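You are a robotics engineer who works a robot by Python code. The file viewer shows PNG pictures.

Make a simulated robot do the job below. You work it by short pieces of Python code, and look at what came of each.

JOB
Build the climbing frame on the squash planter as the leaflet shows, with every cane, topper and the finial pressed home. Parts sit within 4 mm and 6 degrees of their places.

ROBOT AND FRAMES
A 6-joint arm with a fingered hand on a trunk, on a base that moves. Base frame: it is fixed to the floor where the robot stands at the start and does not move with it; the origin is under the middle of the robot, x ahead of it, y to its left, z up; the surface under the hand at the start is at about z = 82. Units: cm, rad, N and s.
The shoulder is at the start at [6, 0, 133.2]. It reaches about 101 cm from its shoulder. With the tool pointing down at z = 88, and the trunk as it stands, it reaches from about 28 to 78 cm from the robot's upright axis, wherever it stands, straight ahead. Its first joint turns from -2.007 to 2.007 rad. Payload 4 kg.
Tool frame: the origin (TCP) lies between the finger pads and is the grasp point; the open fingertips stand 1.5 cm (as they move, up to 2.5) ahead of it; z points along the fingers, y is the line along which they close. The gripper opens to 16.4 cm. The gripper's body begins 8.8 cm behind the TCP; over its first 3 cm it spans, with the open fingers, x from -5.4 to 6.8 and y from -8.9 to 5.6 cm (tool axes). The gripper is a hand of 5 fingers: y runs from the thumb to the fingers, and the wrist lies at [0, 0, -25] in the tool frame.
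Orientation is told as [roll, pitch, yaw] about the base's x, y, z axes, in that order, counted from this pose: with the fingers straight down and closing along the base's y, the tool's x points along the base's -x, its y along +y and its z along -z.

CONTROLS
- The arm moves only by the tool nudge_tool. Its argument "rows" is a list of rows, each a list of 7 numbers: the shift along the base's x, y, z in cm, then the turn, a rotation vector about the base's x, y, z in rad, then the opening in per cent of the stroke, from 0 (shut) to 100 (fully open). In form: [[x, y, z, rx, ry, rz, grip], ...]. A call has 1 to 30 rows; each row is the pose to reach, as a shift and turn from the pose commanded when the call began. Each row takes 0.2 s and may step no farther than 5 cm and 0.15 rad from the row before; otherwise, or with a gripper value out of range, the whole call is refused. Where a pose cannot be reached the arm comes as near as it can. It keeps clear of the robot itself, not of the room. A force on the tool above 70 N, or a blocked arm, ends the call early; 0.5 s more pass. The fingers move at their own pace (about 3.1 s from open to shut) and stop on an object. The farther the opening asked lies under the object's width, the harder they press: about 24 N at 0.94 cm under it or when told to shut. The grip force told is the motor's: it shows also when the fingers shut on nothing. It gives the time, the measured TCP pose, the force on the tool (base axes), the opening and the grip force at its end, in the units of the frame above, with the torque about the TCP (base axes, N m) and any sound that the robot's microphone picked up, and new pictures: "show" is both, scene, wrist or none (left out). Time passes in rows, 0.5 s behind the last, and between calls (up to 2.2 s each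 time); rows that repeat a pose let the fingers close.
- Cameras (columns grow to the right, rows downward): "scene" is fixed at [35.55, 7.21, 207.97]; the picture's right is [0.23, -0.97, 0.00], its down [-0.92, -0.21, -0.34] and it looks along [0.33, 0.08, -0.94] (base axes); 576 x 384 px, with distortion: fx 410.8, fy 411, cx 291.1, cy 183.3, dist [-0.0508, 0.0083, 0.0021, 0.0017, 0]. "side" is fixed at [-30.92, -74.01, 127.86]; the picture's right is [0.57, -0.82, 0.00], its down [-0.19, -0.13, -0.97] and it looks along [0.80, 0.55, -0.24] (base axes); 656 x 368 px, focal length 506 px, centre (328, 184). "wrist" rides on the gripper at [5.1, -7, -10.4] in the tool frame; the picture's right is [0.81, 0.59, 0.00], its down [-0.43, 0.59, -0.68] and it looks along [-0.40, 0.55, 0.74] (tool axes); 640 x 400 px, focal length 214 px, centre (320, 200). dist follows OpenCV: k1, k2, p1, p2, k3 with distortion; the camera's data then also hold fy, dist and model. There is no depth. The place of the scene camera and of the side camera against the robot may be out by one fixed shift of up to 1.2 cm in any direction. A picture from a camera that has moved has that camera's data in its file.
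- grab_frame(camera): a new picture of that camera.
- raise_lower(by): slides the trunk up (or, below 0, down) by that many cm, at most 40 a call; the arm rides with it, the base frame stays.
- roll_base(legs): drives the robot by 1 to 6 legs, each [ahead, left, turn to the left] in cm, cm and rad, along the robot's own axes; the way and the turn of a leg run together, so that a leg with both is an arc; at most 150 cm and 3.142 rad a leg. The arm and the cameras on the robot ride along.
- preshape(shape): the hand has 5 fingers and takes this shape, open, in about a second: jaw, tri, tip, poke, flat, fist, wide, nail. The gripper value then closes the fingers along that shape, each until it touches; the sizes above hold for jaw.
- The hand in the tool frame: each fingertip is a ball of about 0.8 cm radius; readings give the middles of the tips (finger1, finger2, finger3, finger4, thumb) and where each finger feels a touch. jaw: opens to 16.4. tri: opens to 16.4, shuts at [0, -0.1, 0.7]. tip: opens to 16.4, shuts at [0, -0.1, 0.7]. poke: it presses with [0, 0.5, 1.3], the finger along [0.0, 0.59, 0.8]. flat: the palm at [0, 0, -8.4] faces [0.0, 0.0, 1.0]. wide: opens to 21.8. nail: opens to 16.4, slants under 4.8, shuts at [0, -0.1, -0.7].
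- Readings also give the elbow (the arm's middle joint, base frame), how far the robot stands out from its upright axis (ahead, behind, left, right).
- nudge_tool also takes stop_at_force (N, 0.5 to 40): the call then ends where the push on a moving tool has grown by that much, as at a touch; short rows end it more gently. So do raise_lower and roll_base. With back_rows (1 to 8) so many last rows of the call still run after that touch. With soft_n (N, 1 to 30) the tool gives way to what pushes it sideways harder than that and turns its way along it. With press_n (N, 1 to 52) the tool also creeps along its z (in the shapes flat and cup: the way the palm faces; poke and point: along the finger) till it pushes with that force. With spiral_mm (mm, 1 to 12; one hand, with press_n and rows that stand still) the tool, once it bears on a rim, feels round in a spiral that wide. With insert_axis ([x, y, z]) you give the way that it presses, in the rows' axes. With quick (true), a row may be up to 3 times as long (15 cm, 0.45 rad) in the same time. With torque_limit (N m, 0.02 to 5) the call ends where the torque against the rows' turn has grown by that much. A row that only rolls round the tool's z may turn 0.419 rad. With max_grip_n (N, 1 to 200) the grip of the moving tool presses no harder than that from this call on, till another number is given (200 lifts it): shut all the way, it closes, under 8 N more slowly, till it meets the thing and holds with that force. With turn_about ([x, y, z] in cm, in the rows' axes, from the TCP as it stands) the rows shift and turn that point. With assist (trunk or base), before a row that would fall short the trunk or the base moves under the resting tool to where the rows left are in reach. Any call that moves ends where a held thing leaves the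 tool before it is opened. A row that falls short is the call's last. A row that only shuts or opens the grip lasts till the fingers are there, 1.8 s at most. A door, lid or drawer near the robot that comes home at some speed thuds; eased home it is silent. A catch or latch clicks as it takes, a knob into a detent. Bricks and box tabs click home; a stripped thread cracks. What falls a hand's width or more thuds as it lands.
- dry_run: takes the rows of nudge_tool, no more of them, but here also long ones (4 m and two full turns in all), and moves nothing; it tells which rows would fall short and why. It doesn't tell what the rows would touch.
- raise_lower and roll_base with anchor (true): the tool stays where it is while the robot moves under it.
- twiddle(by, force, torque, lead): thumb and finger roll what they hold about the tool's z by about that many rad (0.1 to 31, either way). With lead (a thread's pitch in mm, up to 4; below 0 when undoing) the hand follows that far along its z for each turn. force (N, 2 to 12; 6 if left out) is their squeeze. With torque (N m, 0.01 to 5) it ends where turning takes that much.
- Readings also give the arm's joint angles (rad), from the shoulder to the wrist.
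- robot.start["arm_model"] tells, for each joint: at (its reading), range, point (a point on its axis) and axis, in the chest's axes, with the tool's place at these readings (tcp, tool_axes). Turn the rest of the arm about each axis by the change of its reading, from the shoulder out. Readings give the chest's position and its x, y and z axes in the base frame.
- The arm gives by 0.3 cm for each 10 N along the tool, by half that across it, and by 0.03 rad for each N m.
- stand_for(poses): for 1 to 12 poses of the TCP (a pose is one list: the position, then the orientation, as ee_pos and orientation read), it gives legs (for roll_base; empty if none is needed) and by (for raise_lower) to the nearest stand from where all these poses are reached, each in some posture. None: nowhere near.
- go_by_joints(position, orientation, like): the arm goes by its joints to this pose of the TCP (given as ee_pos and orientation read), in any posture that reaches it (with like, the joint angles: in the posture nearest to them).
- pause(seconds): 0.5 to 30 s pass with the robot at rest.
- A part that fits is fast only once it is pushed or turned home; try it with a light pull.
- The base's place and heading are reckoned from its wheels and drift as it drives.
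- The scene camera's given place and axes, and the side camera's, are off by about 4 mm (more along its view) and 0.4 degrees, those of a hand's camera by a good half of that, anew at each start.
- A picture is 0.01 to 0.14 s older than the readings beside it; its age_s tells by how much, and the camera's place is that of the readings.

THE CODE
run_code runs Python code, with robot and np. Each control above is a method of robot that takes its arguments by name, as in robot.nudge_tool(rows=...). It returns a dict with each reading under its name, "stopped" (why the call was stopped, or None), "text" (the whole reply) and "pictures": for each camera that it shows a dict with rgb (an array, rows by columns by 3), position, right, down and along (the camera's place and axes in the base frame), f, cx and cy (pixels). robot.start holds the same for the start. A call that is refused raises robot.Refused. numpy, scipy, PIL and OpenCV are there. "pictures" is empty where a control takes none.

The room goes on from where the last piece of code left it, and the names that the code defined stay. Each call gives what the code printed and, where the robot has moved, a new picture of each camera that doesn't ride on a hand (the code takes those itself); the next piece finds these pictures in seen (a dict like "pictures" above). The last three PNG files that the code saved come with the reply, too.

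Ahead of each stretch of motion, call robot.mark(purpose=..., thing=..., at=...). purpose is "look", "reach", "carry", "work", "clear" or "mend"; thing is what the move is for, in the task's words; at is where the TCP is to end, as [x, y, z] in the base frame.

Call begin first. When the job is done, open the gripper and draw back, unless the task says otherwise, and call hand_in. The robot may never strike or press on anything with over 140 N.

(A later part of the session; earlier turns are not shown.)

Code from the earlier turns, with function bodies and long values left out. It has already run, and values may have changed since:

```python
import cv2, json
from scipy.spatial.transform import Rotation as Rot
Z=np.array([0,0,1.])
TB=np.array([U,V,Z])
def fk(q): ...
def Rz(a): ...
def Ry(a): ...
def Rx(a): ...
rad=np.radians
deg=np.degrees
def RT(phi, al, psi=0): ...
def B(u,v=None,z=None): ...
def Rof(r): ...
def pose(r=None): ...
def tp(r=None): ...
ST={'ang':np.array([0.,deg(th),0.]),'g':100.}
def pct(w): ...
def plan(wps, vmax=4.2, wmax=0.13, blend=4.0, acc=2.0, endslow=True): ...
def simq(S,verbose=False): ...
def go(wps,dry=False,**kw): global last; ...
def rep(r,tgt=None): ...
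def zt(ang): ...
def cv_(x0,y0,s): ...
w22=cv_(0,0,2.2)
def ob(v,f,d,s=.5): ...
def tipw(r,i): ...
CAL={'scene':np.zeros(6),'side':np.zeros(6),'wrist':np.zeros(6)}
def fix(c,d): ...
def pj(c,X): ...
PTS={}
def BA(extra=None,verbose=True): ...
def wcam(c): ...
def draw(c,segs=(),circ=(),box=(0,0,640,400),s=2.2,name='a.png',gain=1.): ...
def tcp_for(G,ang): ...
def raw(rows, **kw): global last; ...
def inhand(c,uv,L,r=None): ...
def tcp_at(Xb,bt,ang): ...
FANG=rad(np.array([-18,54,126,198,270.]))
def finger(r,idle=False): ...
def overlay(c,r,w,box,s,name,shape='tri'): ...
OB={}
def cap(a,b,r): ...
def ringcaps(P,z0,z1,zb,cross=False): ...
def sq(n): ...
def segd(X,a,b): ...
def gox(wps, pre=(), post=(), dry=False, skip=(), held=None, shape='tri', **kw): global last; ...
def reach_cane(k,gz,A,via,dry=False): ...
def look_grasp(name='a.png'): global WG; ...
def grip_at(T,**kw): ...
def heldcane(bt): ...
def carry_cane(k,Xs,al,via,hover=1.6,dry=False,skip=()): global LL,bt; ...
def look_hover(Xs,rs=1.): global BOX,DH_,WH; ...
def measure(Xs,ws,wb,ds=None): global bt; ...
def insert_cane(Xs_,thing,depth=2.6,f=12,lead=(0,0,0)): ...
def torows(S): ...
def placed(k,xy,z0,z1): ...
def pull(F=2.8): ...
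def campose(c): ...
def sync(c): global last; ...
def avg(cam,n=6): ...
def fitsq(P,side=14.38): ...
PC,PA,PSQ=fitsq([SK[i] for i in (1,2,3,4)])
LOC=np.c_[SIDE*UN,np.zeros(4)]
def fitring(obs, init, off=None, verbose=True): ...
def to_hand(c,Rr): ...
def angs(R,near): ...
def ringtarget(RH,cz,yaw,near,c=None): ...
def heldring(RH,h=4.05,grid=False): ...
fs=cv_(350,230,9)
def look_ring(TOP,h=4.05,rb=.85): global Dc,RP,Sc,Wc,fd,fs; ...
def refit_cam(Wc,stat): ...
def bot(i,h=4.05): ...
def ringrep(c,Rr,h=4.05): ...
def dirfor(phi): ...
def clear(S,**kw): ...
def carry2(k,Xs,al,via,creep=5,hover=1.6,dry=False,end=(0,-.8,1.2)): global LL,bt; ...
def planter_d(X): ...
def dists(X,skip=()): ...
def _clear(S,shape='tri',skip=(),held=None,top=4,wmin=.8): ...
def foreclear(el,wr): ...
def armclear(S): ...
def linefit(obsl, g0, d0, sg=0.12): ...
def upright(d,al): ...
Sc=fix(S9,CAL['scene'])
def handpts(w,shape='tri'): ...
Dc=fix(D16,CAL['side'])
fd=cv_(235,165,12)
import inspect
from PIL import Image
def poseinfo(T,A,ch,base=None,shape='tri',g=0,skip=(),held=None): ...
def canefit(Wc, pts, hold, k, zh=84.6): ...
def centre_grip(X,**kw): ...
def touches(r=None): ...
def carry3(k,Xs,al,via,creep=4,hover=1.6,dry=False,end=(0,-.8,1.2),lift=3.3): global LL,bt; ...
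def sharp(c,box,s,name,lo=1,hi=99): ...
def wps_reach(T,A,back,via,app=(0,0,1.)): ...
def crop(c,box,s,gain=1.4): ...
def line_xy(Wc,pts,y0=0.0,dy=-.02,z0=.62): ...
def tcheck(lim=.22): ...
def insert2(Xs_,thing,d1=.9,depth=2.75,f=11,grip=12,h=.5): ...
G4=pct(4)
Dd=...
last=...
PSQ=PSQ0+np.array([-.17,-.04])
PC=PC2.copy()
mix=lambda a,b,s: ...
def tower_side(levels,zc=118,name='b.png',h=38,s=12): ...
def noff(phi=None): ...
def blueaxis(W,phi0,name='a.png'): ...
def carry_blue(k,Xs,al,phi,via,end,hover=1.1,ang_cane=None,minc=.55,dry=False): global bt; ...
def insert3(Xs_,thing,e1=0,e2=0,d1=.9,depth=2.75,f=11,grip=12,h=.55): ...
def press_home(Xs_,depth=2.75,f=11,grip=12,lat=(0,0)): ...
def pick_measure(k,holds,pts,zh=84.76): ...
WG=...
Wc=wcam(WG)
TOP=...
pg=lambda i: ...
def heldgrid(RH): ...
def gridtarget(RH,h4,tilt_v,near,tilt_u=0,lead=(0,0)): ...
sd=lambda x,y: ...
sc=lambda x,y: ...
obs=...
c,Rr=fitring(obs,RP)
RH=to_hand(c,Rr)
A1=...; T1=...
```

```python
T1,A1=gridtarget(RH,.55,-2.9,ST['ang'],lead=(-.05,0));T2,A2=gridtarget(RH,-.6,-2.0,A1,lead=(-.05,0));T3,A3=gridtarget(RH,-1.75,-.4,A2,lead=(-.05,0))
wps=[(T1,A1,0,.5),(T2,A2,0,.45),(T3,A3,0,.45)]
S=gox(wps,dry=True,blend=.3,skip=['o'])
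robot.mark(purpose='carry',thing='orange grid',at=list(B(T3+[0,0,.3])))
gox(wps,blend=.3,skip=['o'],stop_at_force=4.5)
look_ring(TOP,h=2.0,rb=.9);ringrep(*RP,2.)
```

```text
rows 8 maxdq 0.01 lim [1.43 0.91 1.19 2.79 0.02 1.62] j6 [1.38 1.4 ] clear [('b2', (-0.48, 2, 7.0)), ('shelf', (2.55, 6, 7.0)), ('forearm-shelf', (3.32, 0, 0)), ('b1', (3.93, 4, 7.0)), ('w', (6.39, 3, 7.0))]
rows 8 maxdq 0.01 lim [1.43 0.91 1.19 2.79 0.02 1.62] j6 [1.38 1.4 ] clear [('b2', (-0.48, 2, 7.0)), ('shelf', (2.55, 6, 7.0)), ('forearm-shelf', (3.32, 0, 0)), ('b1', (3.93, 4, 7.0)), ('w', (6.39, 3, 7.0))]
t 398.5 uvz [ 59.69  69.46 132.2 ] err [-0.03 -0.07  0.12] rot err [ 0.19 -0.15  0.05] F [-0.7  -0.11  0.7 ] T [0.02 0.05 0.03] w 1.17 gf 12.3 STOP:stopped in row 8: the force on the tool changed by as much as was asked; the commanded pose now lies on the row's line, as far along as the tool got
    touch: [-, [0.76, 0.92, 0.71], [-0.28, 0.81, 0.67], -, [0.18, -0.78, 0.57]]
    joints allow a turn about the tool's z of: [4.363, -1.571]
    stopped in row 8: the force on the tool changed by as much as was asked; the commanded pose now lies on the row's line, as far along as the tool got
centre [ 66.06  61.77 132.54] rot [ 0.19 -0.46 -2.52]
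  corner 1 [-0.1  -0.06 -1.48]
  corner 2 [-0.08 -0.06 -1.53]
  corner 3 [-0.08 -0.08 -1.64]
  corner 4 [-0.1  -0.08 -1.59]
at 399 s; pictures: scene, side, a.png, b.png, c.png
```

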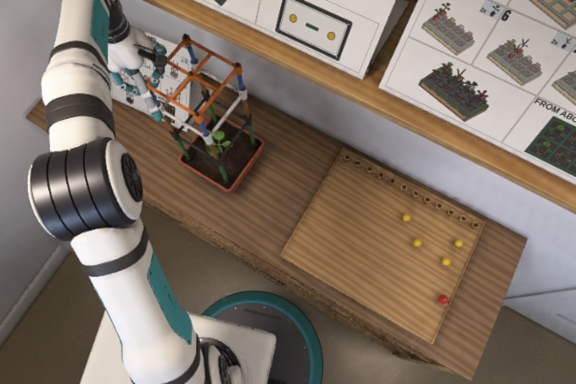

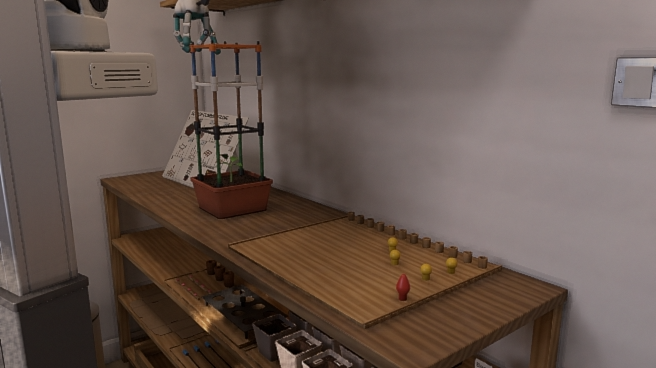

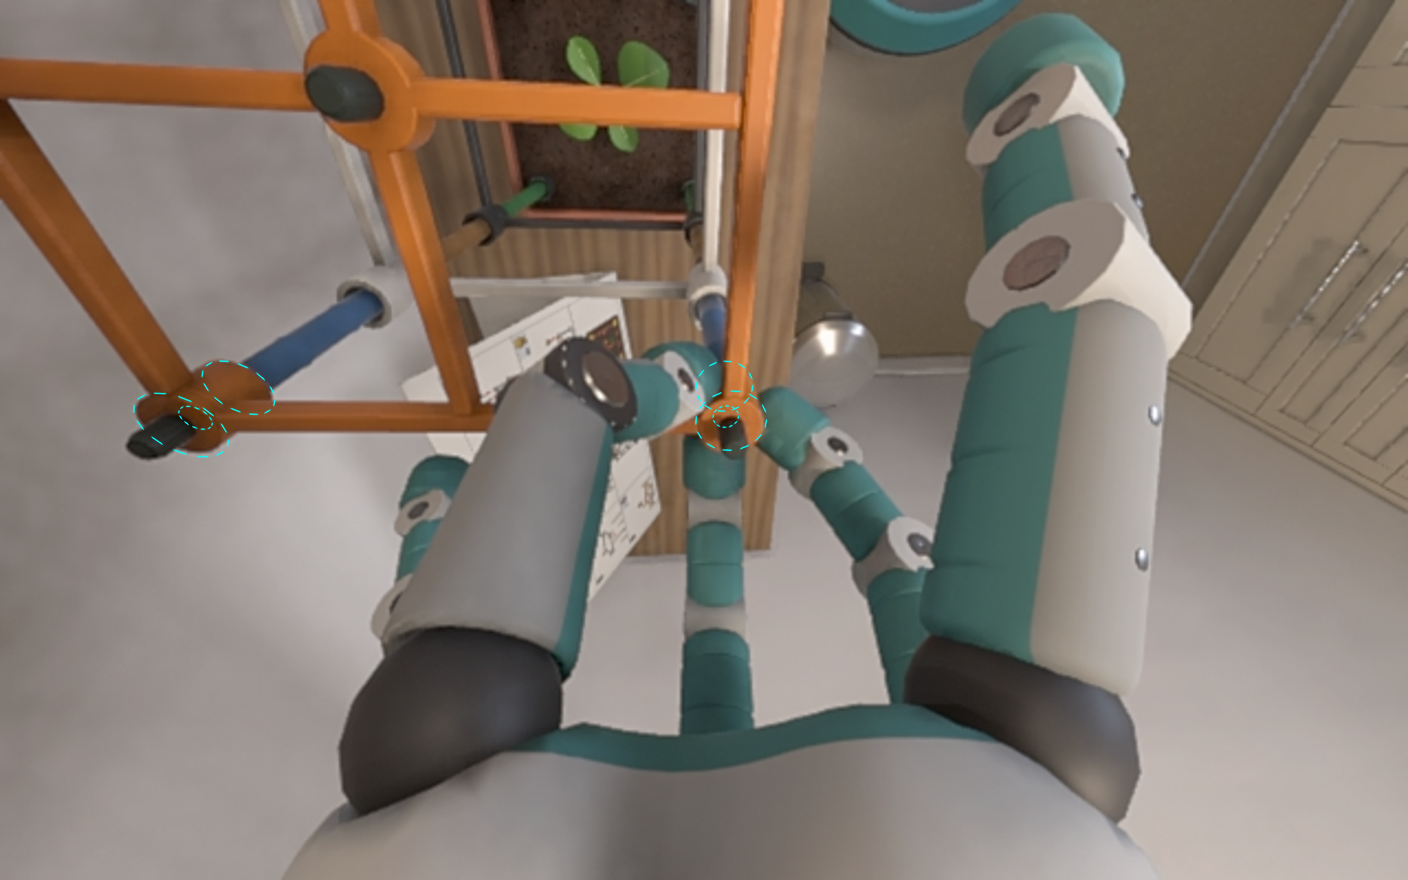

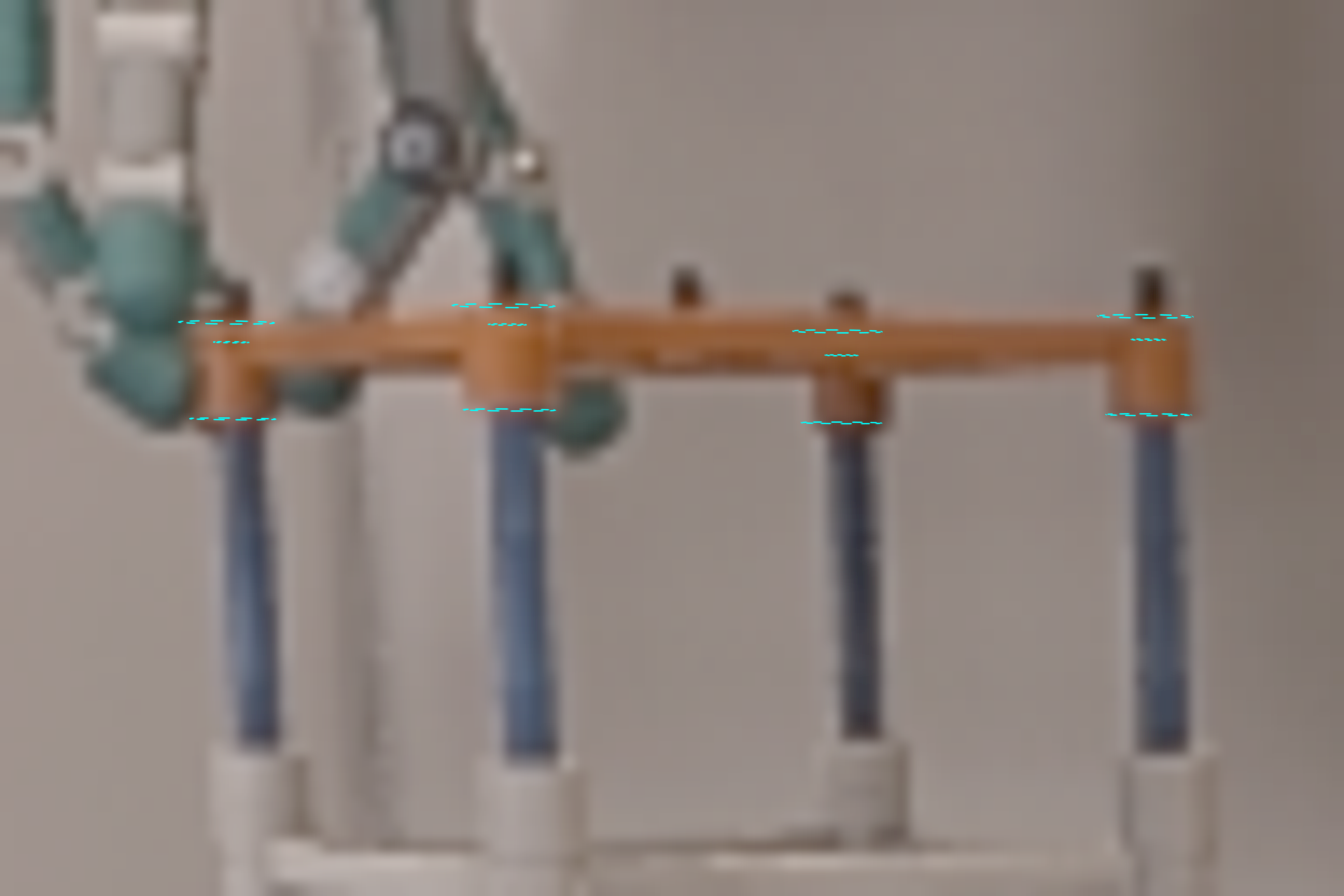

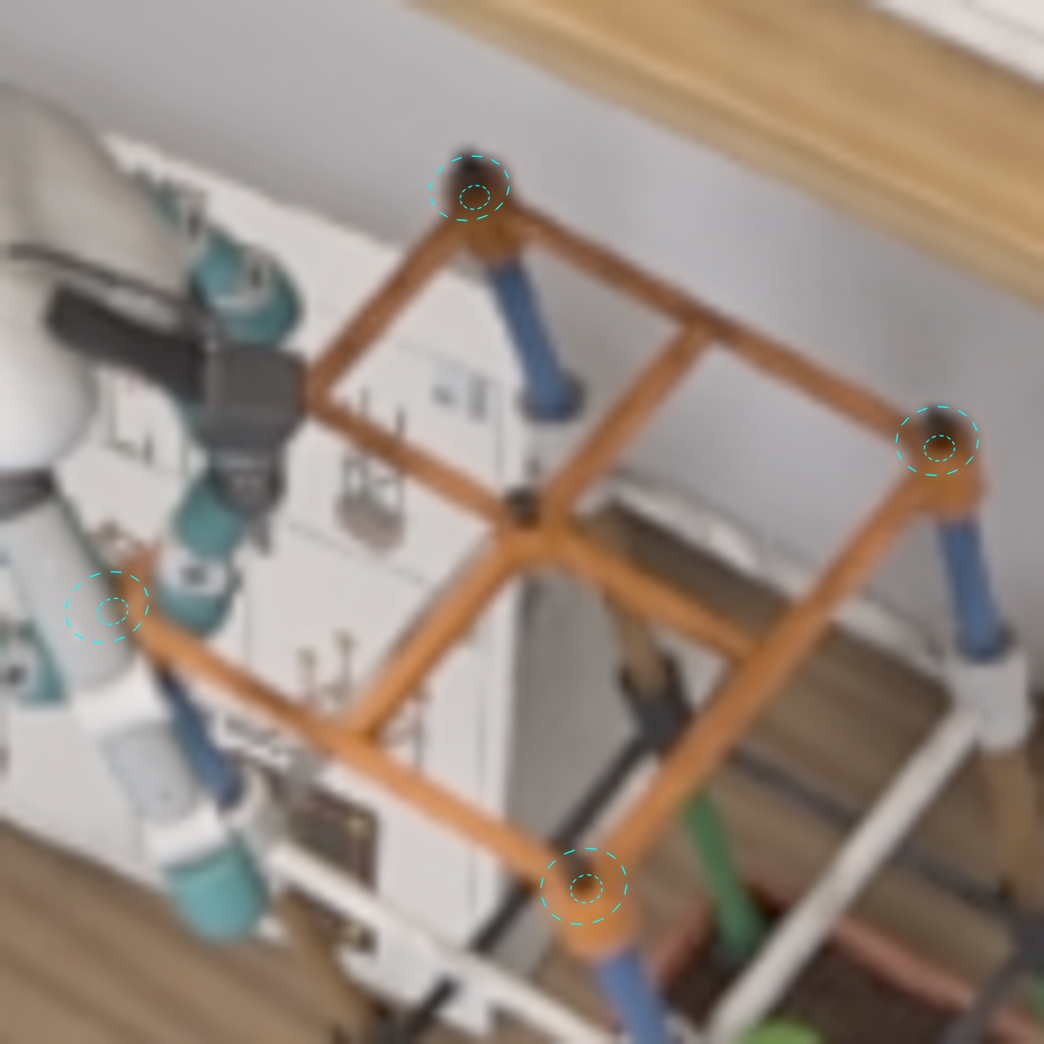

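```python
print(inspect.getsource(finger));print(FANG and np.round(deg(np.array(FANG)),1))
Dd=fix(avg('side',16),CAL['side']);Ss=fix(avg('scene',12),CAL['scene'])
YP={i:TB@PTS['y%d'%i] for i in(1,2,3,4)};print(YP,OB['y1'],OB['red'])
c=pj(Dd,B(72,-10,85)).round().astype(int);bx=(c[0]-42,c[1]-32,c[0]+42,c[1]+42)
draw(Dd,circ=[(B(*YP[i][:2],z),r) for i in YP for z,r in((84.83,1.1),(82.5,.7))],box=bx,s=14,name='a.png',gain=1.5)
sh=[(B(68.3,v0,147.5),B(68.3,v0+4,147.5)) for v0 in range(30,120,8)]
draw(Dd,segs=sh,box=(140,0,300,40),s=9,name='b.png',gain=1.8)
draw(Ss,segs=[(B(68.3,v0,147.5),B(68.3,v0+2,147.5)) for v0 in range(30,80,4)],box=(140,0,330,100),s=7,name='c.png',gain=1.2)
```

```text
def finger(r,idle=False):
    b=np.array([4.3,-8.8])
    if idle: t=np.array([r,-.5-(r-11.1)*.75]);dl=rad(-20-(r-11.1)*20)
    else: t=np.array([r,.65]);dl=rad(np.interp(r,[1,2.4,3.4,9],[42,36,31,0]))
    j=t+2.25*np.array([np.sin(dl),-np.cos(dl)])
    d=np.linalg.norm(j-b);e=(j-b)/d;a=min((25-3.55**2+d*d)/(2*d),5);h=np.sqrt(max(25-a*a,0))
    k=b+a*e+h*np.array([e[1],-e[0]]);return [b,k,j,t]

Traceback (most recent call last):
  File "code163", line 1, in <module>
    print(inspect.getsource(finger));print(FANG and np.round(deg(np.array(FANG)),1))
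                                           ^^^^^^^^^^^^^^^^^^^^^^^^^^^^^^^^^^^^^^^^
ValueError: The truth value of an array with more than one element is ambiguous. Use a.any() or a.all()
at 399 s; pictures: none, as the robot has not moved
```

```python
print(deg(np.array(FANG)).round(1))
Dd=fix(avg('side',16),CAL['side']);Ss=fix(avg('scene',12),CAL['scene'])
YP={i:TB@PTS['y%d'%i] for i in(1,2,3,4)};print(YP,OB['y1'],OB['red'])
c=pj(Dd,B(72,-10,85)).round().astype(int);bx=(c[0]-42,c[1]-32,c[0]+42,c[1]+42)
draw(Dd,circ=[(B(*YP[i][:2],z),r) for i in YP for z,r in((84.83,1.1),(82.5,.7))],box=bx,s=14,name='a.png',gain=1.5)
sh=[(B(68.3,v0,147.5),B(68.3,v0+4,147.5)) for v0 in range(30,120,8)]
draw(Dd,segs=sh,box=(140,0,300,40),s=9,name='b.png',gain=1.8)
draw(Ss,segs=[(B(68.3,v0,147.5),B(68.3,v0+2,147.5)) for v0 in range(30,80,4)],box=(140,0,330,100),s=7,name='c.png',gain=1.2)
```

```text
[-18.  54. 126. 198. 270.]
{1: array([77.83,  2.11, 84.85]), 2: array([72.34, -4.01, 84.85]), 3: array([ 78.4 , -15.13,  84.85]), 4: array([ 71.33, -13.96,  84.85])} [(array([77.83,  2.11, 83.35]), array([77.83,  2.11, 84.85]), 1.15)] [(array([ 60.64, -17.29,  83.69]), array([ 60.64, -17.29,  86.39]), 1.3)]
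at 399 s; pictures: a.png, b.png, c.png
```

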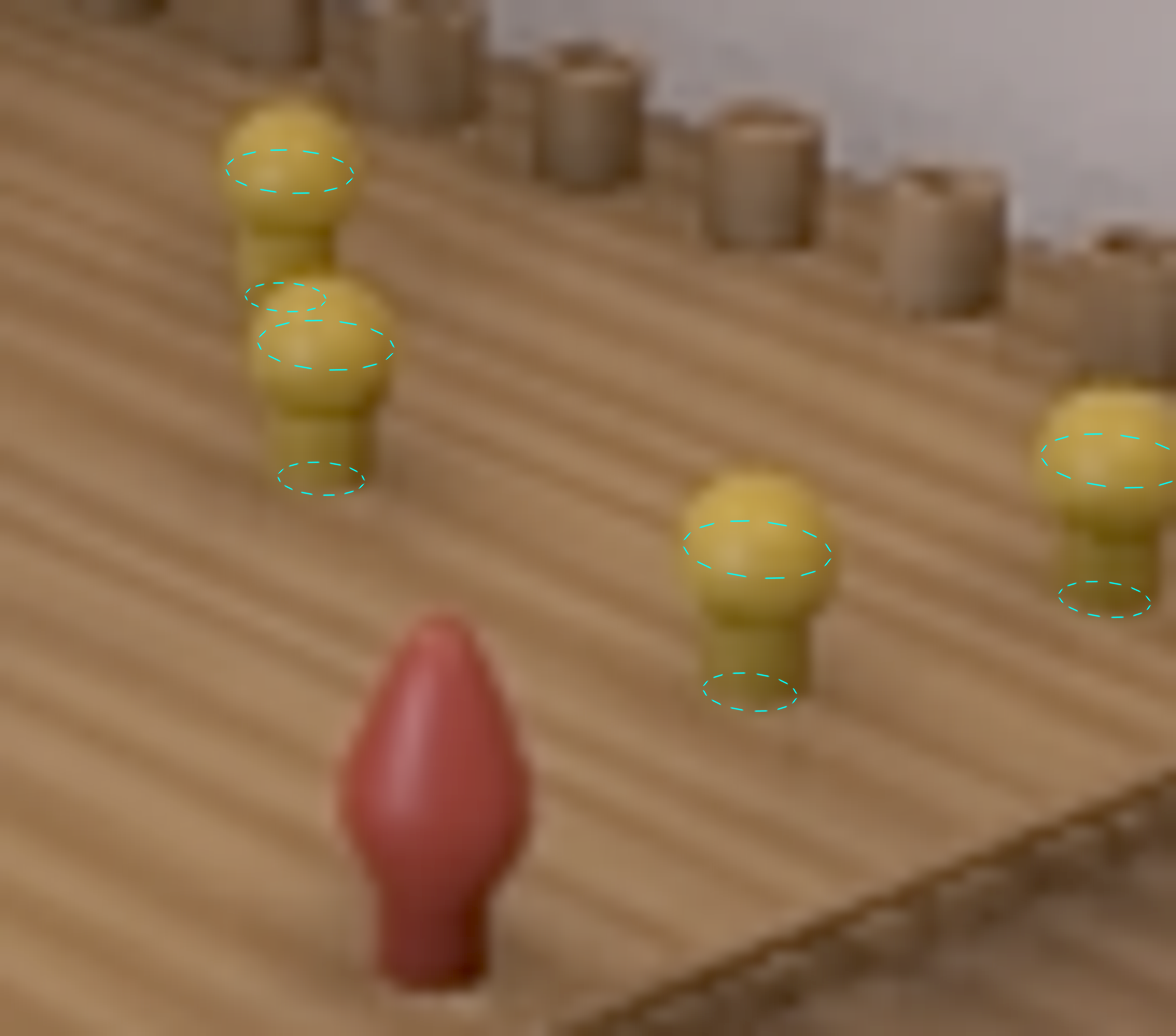

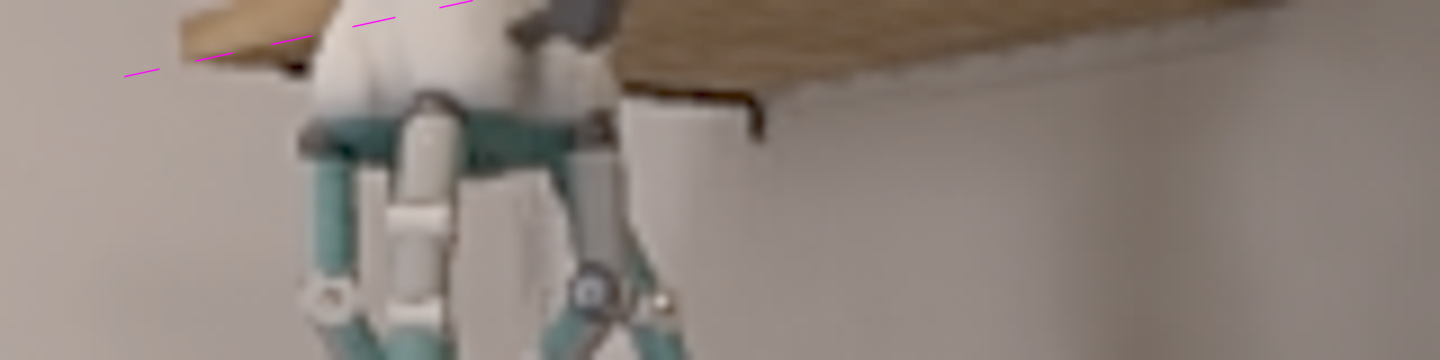

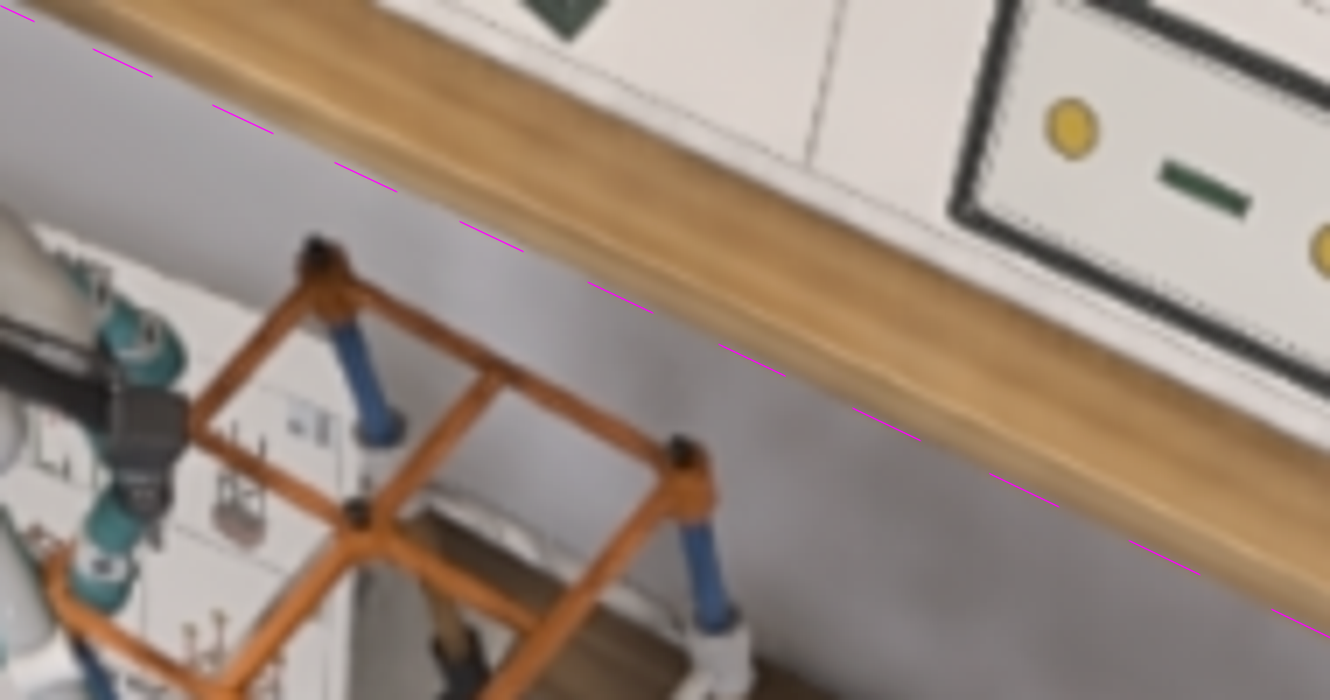

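```python
GT=132.55;PT=133.65
OB['o']=[cap([*q,130.7+.9],[*q,GT-.9],.95) for q in PSQ]+[cap([*q,GT],[*q,PT-.34],.34) for q in list(PSQ)+[PC]]+[cap([*PC,GT-.6],[*PC,GT-.6],.9)]
OB['o']+=[cap([*PSQ[i],GT-.32],[*PSQ[(i+1)%4],GT-.32],.35) for i in range(4)]+[cap([*((PSQ[i]+PSQ[i+1])/2),GT-.32],[*((PSQ[i+2]+PSQ[(i+3)%4])/2),GT-.32],.35) for i in range(2)]
YC={i:np.r_[YP[i][:2]+[-.05,-.1],85.03] for i in YP}
GB=np.array([0,0,.64])
def tball(X,A): return np.array(X)-TB@RT(*A)@GB
GO=pct(3.15);GC=pct(2.25)
for i in(1,2,3,4):
    for al in(-35,-47,-60):
        A=(47,al,-54);o=poseinfo(tball(YC[i]+[0,0,.15],A),A,140,shape='jaw',g=GO,skip=['y%d'%i]);print('y',i,al,o[0],o[2],o[4])
for s in(0,1):
  for al in(-10,0,10):
    for ph,dz in((60,.5),(54,.15),(50,-.5),(47,-1.1)):
        A=(ph,al,-54);t=rad(ph-47);X=np.r_[PSQ[s],PT+dz]+2.33*np.array([-np.sin(t)*np.cos(rad(al)),-np.sin(t)*np.sin(rad(al)),np.cos(t)])
        o=poseinfo(tball(X,A),A,140,shape='jaw',g=GC);print('s',s+1,al,ph,o[0][4:],o[3],o[4][:2])
```

```text
Traceback (most recent call last):
  File "code96", line 7, in poseinfo
    q,e,pts=ik(B(T),RT(*A),c,last['robot x, y, heading'][2])
            ~~^^^^^^^^^^^^^^^^^^^^^^^^^^^^^^^^^^^^^^^^^^^^^^
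  File "code7", line 11, in ik
    r=least_squares(f,np.array(qi)[idx])
  File "code7", line 6, in f
    q=np.zeros(7);q[idx]=x;t,Rr,_=fk(q)
                                  ~~^^^
  File "code5", line 17, in fk
    pts.append(R@PT[i]+t)
                 ~~^^^
TypeError: 'float' object is not subscriptable
at 399 s; pictures: none, as the robot has not moved
```

```python
PEG=133.65;PT=np.array(robot.start['arm_model']['point'])
t_,R_,_=fk(np.array(last['joint angles']));print(TB@(Rz(last['robot x, y, heading'][2])@t_+np.array(last['chest position'])),tp())
for i in(1,2,3,4):
    for al in(-35,-47,-60):
        A=(47,al,-54);o=poseinfo(tball(YC[i]+[0,0,.15],A),A,140,shape='jaw',g=GO,skip=['y%d'%i]);print('y',i,al,o[0],o[2],o[4])
for s in(0,1):
  for al in(-10,0,10):
    for ph,dz in((60,.5),(54,.15),(50,-.5),(47,-1.1)):
        A=(ph,al,-54);t=rad(ph-47);X=np.r_[PSQ[s],PEG+dz]+2.33*np.array([-np.sin(t)*np.cos(rad(al)),-np.sin(t)*np.sin(rad(al)),np.cos(t)])
        o=poseinfo(tball(X,A),A,140,shape='jaw',g=GC);print('s',s+1,al,ph,o[0][4:],o[3],o[4][:2])
```

```text
[ 59.65  69.62 132.38] [ 59.66  69.45 132.23]
y 1 -35 [ 0.58  1.43  0.    1.49 -2.73  0.61  2.39] 0.13 [('board', (0.4, 1, 0.0)), ('y2', (2.97, 4, 0.0)), ('y4', (11.62, 4, 0.0))]
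y 1 -47 [ 0.51  1.45  0.    1.43 -2.34  0.61  2.25] 0.52 [('board', (0.4, 1, 0.0)), ('y2', (3.24, 4, 0.0)), ('wall', (11.27, 2, 0.0))]
y 1 -60 [ 0.45  1.48  0.    1.32 -1.91  0.65  2.06] 0.77 [('board', (0.4, 1, 0.0)), ('y2', (3.65, 4, 0.0)), ('wall', (10.13, 2, 0.0))]
y 2 -35 [ 0.75  1.4   0.    1.59 -2.96  0.67  2.48] -0.1 [('board', (0.4, 1, 0.0)), ('y1', (3.47, 2, 0.0)), ('y4', (5.68, 4, 0.0))]
y 2 -47 [ 0.67  1.41  0.    1.55 -2.6   0.66  2.39] 0.26 [('board', (0.4, 1, 0.0)), ('y1', (3.16, 2, 0.0)), ('y4', (5.97, 4, 0.0))]
y 2 -60 [ 0.59  1.43  0.    1.47 -2.2   0.66  2.25] 0.67 [('board', (0.4, 1, 0.0)), ('y1', (3.05, 2, 0.0)), ('y4', (6.34, 4, 0.0))]
y 3 -35 [ 0.88  1.53  0.    1.17 -3.09  0.38  2.48] -0.23 [('y4', (-1.6, 5, 0.0)), ('board', (0.4, 1, 0.0)), ('y2', (2.83, 1, 0.0))]
y 3 -47 [ 0.81  1.54  0.    1.14 -2.55  0.4   2.17] 0.31 [('y4', (-0.94, 5, 0.0)), ('board', (0.4, 1, 0.0)), ('y2', (2.21, 7, 0.0))]
y 3 -60 [ 0.74  1.58  0.    1.05 -2.    0.47  1.85] 0.86 [('board', (0.4, 1, 0.0)), ('y4', (0.56, 5, 0.0)), ('y2', (0.57, 7, 0.0))]
y 4 -35 [0.94 1.44 0.   1.44 3.1  0.56 2.53] -0.23 [('board', (0.4, 1, 0.0)), ('red', (3.13, 5, 0.0)), ('y2', (3.64, 1, 0.0))]
y 4 -47 [ 0.86  1.45  0.    1.42 -2.79  0.56  2.39] 0.07 [('board', (0.4, 1, 0.0)), ('y2', (2.16, 1, 0.0)), ('y3', (3.64, 2, 0.0))]
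y 4 -60 [ 0.78  1.47  0.    1.36 -2.34  0.57  2.2 ] 0.52 [('board', (0.4, 1, 0.0)), ('y2', (0.91, 1, 0.0)), ('y3', (3.26, 2, 0.0))]
s 1 -10 60 [-1.31  0.92  1.3 ] 13.1 [('o', (0.84, 7, 0.0)), ('b2', (1.59, 7, 0.0))]
s 1 -10 54 [-1.15  0.89  1.15] 11.43 [('shelf', (0.92, 6, 0.0)), ('o', (1.06, 5, 0.0))]
s 1 -10 50 [-1.05  0.87  1.05] 10.18 [('o', (0.66, 5, 0.0)), ('shelf', (0.73, 6, 0.0))]
s 1 -10 47 [-0.97  0.87  0.98] 9.19 [('o', (0.4, 5, 0.0)), ('shelf', (0.84, 6, 0.0))]
s 1 0 60 [-1.44  0.74  1.32] 13.44 [('o', (0.04, 7, 0.0)), ('b2', (0.91, 7, 0.0))]
s 1 0 54 [-1.24  0.7   1.11] 11.75 [('o', (0.87, 7, 0.0)), ('shelf', (1.06, 6, 0.0))]
s 1 0 50 [-1.1   0.69  0.98] 10.48 [('o', (0.66, 1, 0.0)), ('shelf', (0.76, 6, 0.0))]
s 1 0 47 [-1.    0.69  0.89] 9.47 [('o', (0.4, 1, 0.0)), ('shelf', (0.97, 6, 0.0))]
s 1 10 60 [-1.62  0.55  1.36] 13.1 [('o', (0.43, 7, 0.0)), ('shelf', (1.76, 6, 0.0))]
s 1 10 54 [-1.33  0.52  1.08] 11.42 [('shelf', (0.92, 6, 0.0)), ('o', (1.06, 1, 0.0))]
s 1 10 50 [-1.14  0.51  0.89] 10.18 [('o', (0.66, 1, 0.0)), ('shelf', (0.76, 6, 0.0))]
s 1 10 47 [-1.    0.52  0.75] 9.18 [('o', (0.4, 1, 0.0)), ('shelf', (0.84, 6, 0.0))]
s 2 -10 60 [-1.52  0.76  1.45] 13.75 [('o', (0.56, 7, 0.0)), ('b3', (1.54, 7, 0.0))]
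s 2 -10 54 [-1.33  0.7   1.26] 12.08 [('o', (1.06, 5, 0.0)), ('shelf', (1.24, 6, 0.0))]
s 2 -10 50 [-1.2   0.68  1.13] 10.83 [('o', (0.66, 5, 0.0)), ('shelf', (0.94, 6, 0.0))]
s 2 -10 47 [-1.1   0.67  1.04] 9.84 [('o', (0.4, 1, 0.0)), ('shelf', (1.06, 6, 0.0))]
s 2 0 60 [-1.72  0.59  1.51] 13.67 [('o', (0.04, 7, 0.0)), ('b3', (0.99, 7, 0.0))]
s 2 0 54 [-1.46  0.52  1.25] 12.39 [('o', (0.87, 7, 0.0)), ('shelf', (1.31, 6, 0.0))]
s 2 0 50 [-1.28  0.5   1.06] 11.13 [('o', (0.66, 1, 0.0)), ('shelf', (1.04, 6, 0.0))]
s 2 0 47 [-1.14  0.49  0.93] 10.12 [('o', (0.4, 1, 0.0)), ('shelf', (1.07, 6, 0.0))]
s 2 10 60 [-2.02  0.41  1.66] 13.75 [('o', (1.27, 5, 0.0)), ('shelf', (2.16, 3, 0.0))]
s 2 10 54 [-1.64  0.33  1.27] 12.07 [('o', (1.06, 1, 0.0)), ('shelf', (1.25, 6, 0.0))]
s 2 10 50 [-1.35  0.31  0.98] 10.83 [('o', (0.66, 1, 0.0)), ('shelf', (0.95, 6, 0.0))]
s 2 10 47 [-1.13  0.32  0.76] 9.83 [('o', (0.4, 5, 0.0)), ('shelf', (1.07, 6, 0.0))]
at 399 s; pictures: none, as the robot has not moved
```

```python
p=tp();a0=ST['ang'].copy();yaw=a0[1]+a0[2]
A1=(7.5,-85,yaw+85);A2=(12,-35,yaw+35-4)
wps=[(p+[-.1,0,2.6],A1,G4,1.3),(p+[-2.5,-2,6],A2,G4,2.2)]
S=gox(wps,pre=[G4],dry=True,blend=1.5);print(S.round(1),_clear(np.r_[S[-1,:6],100],shape='jaw'))
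robot.mark(purpose='clear',thing='orange grid',at=list(B(wps[-1][0])))
gox(wps,pre=[G4],blend=1.5)
last=robot.preshape(shape='jaw');rep(last);print(last['fingertips']);ST['g']=100.
tower_side([(GT,.95),(GT-2,.9),(123.75,1)],zc=127)
W1=avg('wrist',4);draw(wcam(W1),circ=[(B(*q,PEG),.3) for q in list(PSQ)+[PC]],name='a.png')
```

```text
rows 7 maxdq 0.07 lim [1.37 0.72 1.1  2.64 0.02 1.62] j6 [1.26 1.39] clear [('o', (0.9, 2, 0.0)), ('b2', (1.24, 2, 0.0)), ('shelf', (3.29, 6, 0.0)), ('forearm-shelf', (4.06, 0, 0)), ('b1', (4.22, 4, 0.0))]
[[  59.6   69.4  133.3    7.7 -102.4  137.9   24.4]
 [  59.5   69.4  134.4    7.7  -89.1  124.5   24.4]
 [  58.9   68.9  135.7    8.7  -72.   106.6   24.4]
 [  58.2   68.3  136.8   10.1  -56.2   89.5   24.4]
 [  57.5   67.7  137.7   11.3  -42.3   74.5   24.4]
 [  57.2   67.4  138.2   12.   -35.    66.6   24.4]] [('o', (5.42, 4, 0.0)), ('shelf', (5.55, 4, 0.0)), ('b2', (7.35, 3, 0.0)), ('b3', (8.22, 5, 0.0))]
rows 7 maxdq 0.07 lim [1.37 0.72 1.1  2.64 0.02 1.62] j6 [1.26 1.39] clear [('o', (0.9, 2, 0.0)), ('b2', (1.24, 2, 0.0)), ('shelf', (3.29, 6, 0.0)), ('forearm-shelf', (4.06, 0, 0)), ('b1', (4.22, 4, 0.0))]
t 401.3 uvz [ 57.22  67.6  138.12] err [ 0.06  0.15 -0.11] rot err [ 0.34 -0.27 -0.27] F [-0.15 -0.88 -0.8 ] T [0.   0.   0.04] w 4.11 gf 0.0 
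    joints allow a turn about the tool's z of: [4.189, -1.745]
t 402.2 uvz [ 57.22  67.61 138.08]  rot err [ 0.29 -0.05 -0.22] F [ 0.07  0.12 -0.3 ] T [-0.02 -0.02 -0.03] w 15.64 gf 0.0 
[[8.54, -2.83, 0.59], [5.25, 7.16, 0.82], [-5.2, 7.2, 0.71], [-8.6, -2.78, 0.62], [0.03, -8.89, 0.74]]
at 402 s; pictures: scene, side, b.png, a.png
```

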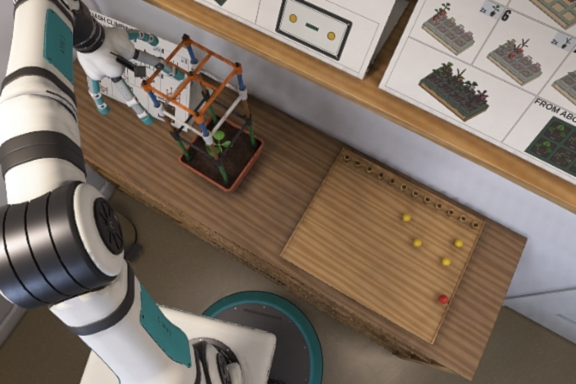

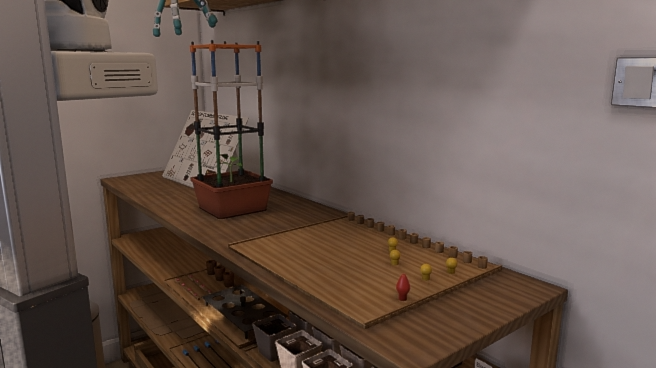

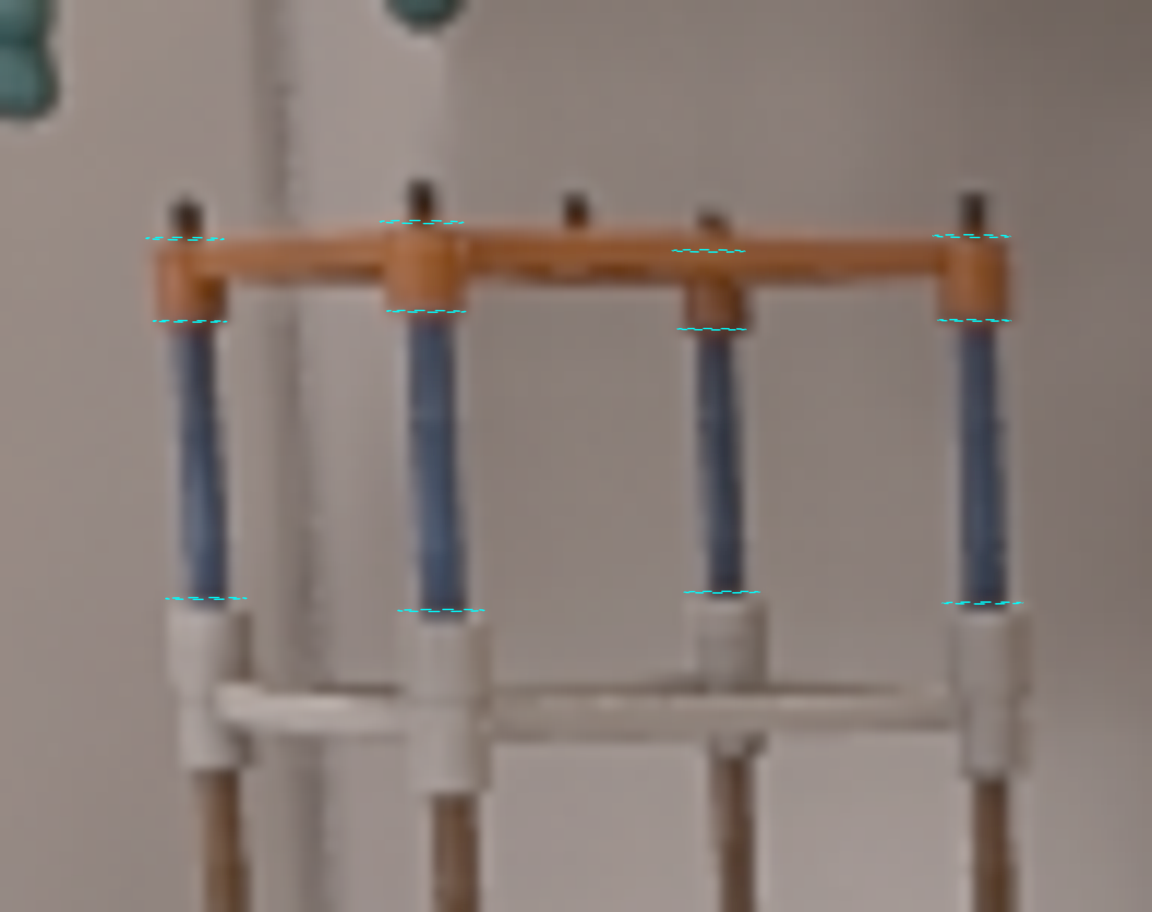

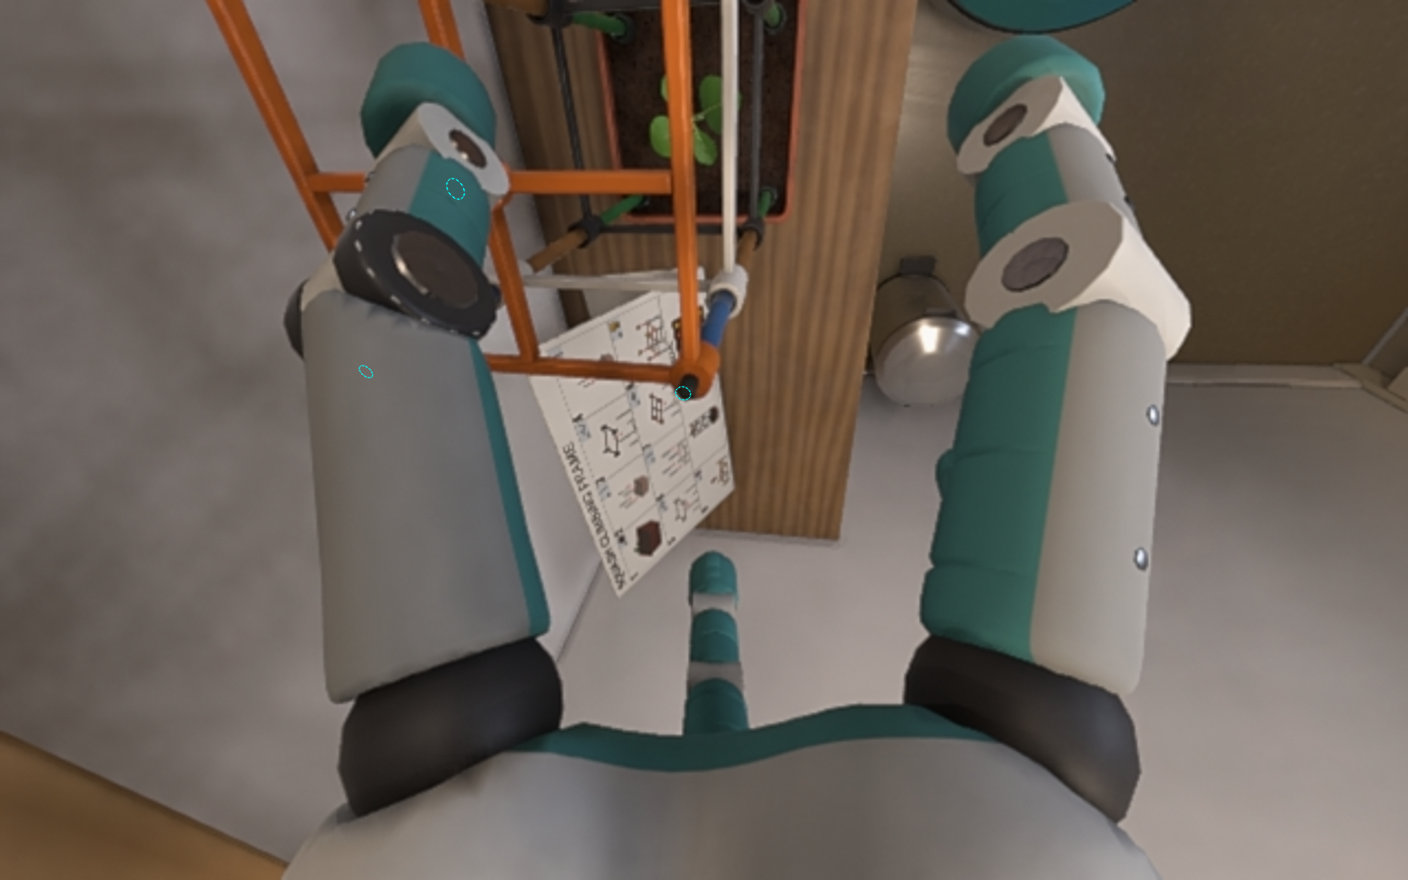

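```python
A=(47,-55,-54);k='y1';TG=tball(YC[1],A);T=TG-3*zt(A)+[0,0,3.2];a0=ST['ang'].copy()
wps=[((55.5,47,137.5),mix(a0,A,.22),75),((62,26,116),mix(a0,A,.65),GO+10),(T+[-2,2.5,4],A,GO),(T,A,GO,2.)]
S=gox(wps,dry=True,blend=5,shape='jaw');cl=clear(S,shape='jaw',top=5);print(cl,len(S));print(simq(S)[1].round(2)[::3])
def look_top(Xc,name='a.png',s=7,half=60):
    global WG,BX
    WG=avg('wrist',6);Wc=wcam(WG);c=pj(Wc,B(Xc)).round().astype(int);BX=(c[0]-half,c[1]-half,c[0]+half,c[1]+half)
    im=crop(WG,BX,s,1.3).copy();o=np.array(Wc['position']);v=B(Xc)-o;v/=np.linalg.norm(v);e1=np.cross(v,Z);e1/=np.linalg.norm(e1);e2=np.cross(v,e1)
    P=lambda X:tuple(np.round((pj(Wc,X)-BX[:2]+.5)*s*16-8).astype(int))
    for t in np.linspace(0,2*np.pi,16,endpoint=False):
        cv2.line(im,P(B(Xc)+1.17*(np.cos(t)*e1+np.sin(t)*e2)),P(B(Xc)+1.17*(np.cos(t+.2)*e1+np.sin(t+.2)*e2)),(0,255,255),1,cv2.LINE_AA,4)
        f=lambda t:B(Xc)+[.82*np.cos(t),.82*np.sin(t),-2.33]
        cv2.line(im,P(f(t)),P(f(t+.2)),(255,0,255),1,cv2.LINE_AA,4)
    Image.fromarray(im).save(name)
if min(c[1][0] for c in cl)>1.5 and len(S)<=30 and simq(S)[0]['maxdq'].max()<.27:
    robot.mark(purpose='reach',thing='yellow topper',at=list(B(TG)))
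    gox(wps,blend=5,shape='jaw');look_top(YC[1]);WA=WG
```

```text
rows 24 maxdq 0.28 lim [1.37 0.32 0.25 0.79 0.16 0.8 ] j6 [0.55 1.26] clear [('o', (2.02, 3, 4.3)), ('b3', (3.33, 3, 4.3)), ('y1', (3.45, 1, 23.0)), ('b2', (3.51, 3, 1.3)), ('forearm-shelf', (11.13, 0, 0))]
[('o', (2.02, 3, 4.3)), ('b3', (3.33, 3, 4.3)), ('y1', (3.45, 1, 23.0)), ('b2', (3.51, 3, 1.3)), ('shelf', (5.29, 4, 1.0)), ('forearm-shelf', (11.13, 0, 0))] 24
[[-0.58  0.4   0.    1.46 -0.22  1.26 -1.18]
 [-0.5   0.2   0.    1.76 -0.29  1.16 -0.96]
 [-0.36  0.01  0.    2.06 -0.41  1.03 -0.66]
 [-0.22  0.07  0.    2.23 -0.62  0.8  -0.2 ]
 [-0.07  0.24  0.    2.31 -1.    0.61  0.46]
 [ 0.1   0.52  0.    2.26 -1.55  0.55  1.26]
 [ 0.25  0.84  0.    2.05 -1.91  0.61  1.84]
 [ 0.38  1.15  0.    1.75 -2.05  0.67  2.18]
 [ 0.44  1.31  0.    1.55 -2.07  0.65  2.17]]
at 402 s; pictures: none, as the robot has not moved
```

```python
robot.mark(purpose='reach',thing='yellow topper',at=list(B(TG)))
gox(wps,blend=5,shape='jaw',wmax=.112);look_top(YC[1]);WA=WG
Dd=fix(avg('side',10),CAL['side']);p,R=pose();c=pj(Dd,p+R@[0,0,-8]).round().astype(int);bx=(c[0]-60,c[1]-55,c[0]+60,c[1]+55)
im=crop(Dd,bx,9,1.5).copy()
for q in handpts(3.15,'jaw'):
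    X=p+R@q[:3];uv=(pj(Dd,X)-bx[:2]+.5)*9;rr=q[3]*506/np.linalg.norm(X-Dd['position'])*9
    if q[4] in(6,7): cv2.circle(im,tuple(uv.round().astype(int)),int(rr),(255,0,255),1)
Image.fromarray(im).save('b.png')
```

```text
rows 26 maxdq 0.24 lim [1.37 0.32 0.25 0.79 0.16 0.8 ] j6 [0.55 1.26] clear [('o', (2.01, 3, 4.3)), ('b3', (3.39, 3, 4.3)), ('y1', (3.45, 1, 25.0)), ('b2', (3.5, 3, 1.3)), ('forearm-shelf', (11.13, 0, 0))]
t 408.0 uvz [76.43  3.88 90.89] err [ 0.18 -0.31  0.18] rot err [ 0.1   0.31 -0.01] F [ 0.37 -0.2   0.  ] T [-0.    0.01 -0.01] w 3.23 gf 0.1 
    joints allow a turn about the tool's z of: [0.873, -5.061]
at 408 s; pictures: scene, side, a.png, b.png
```

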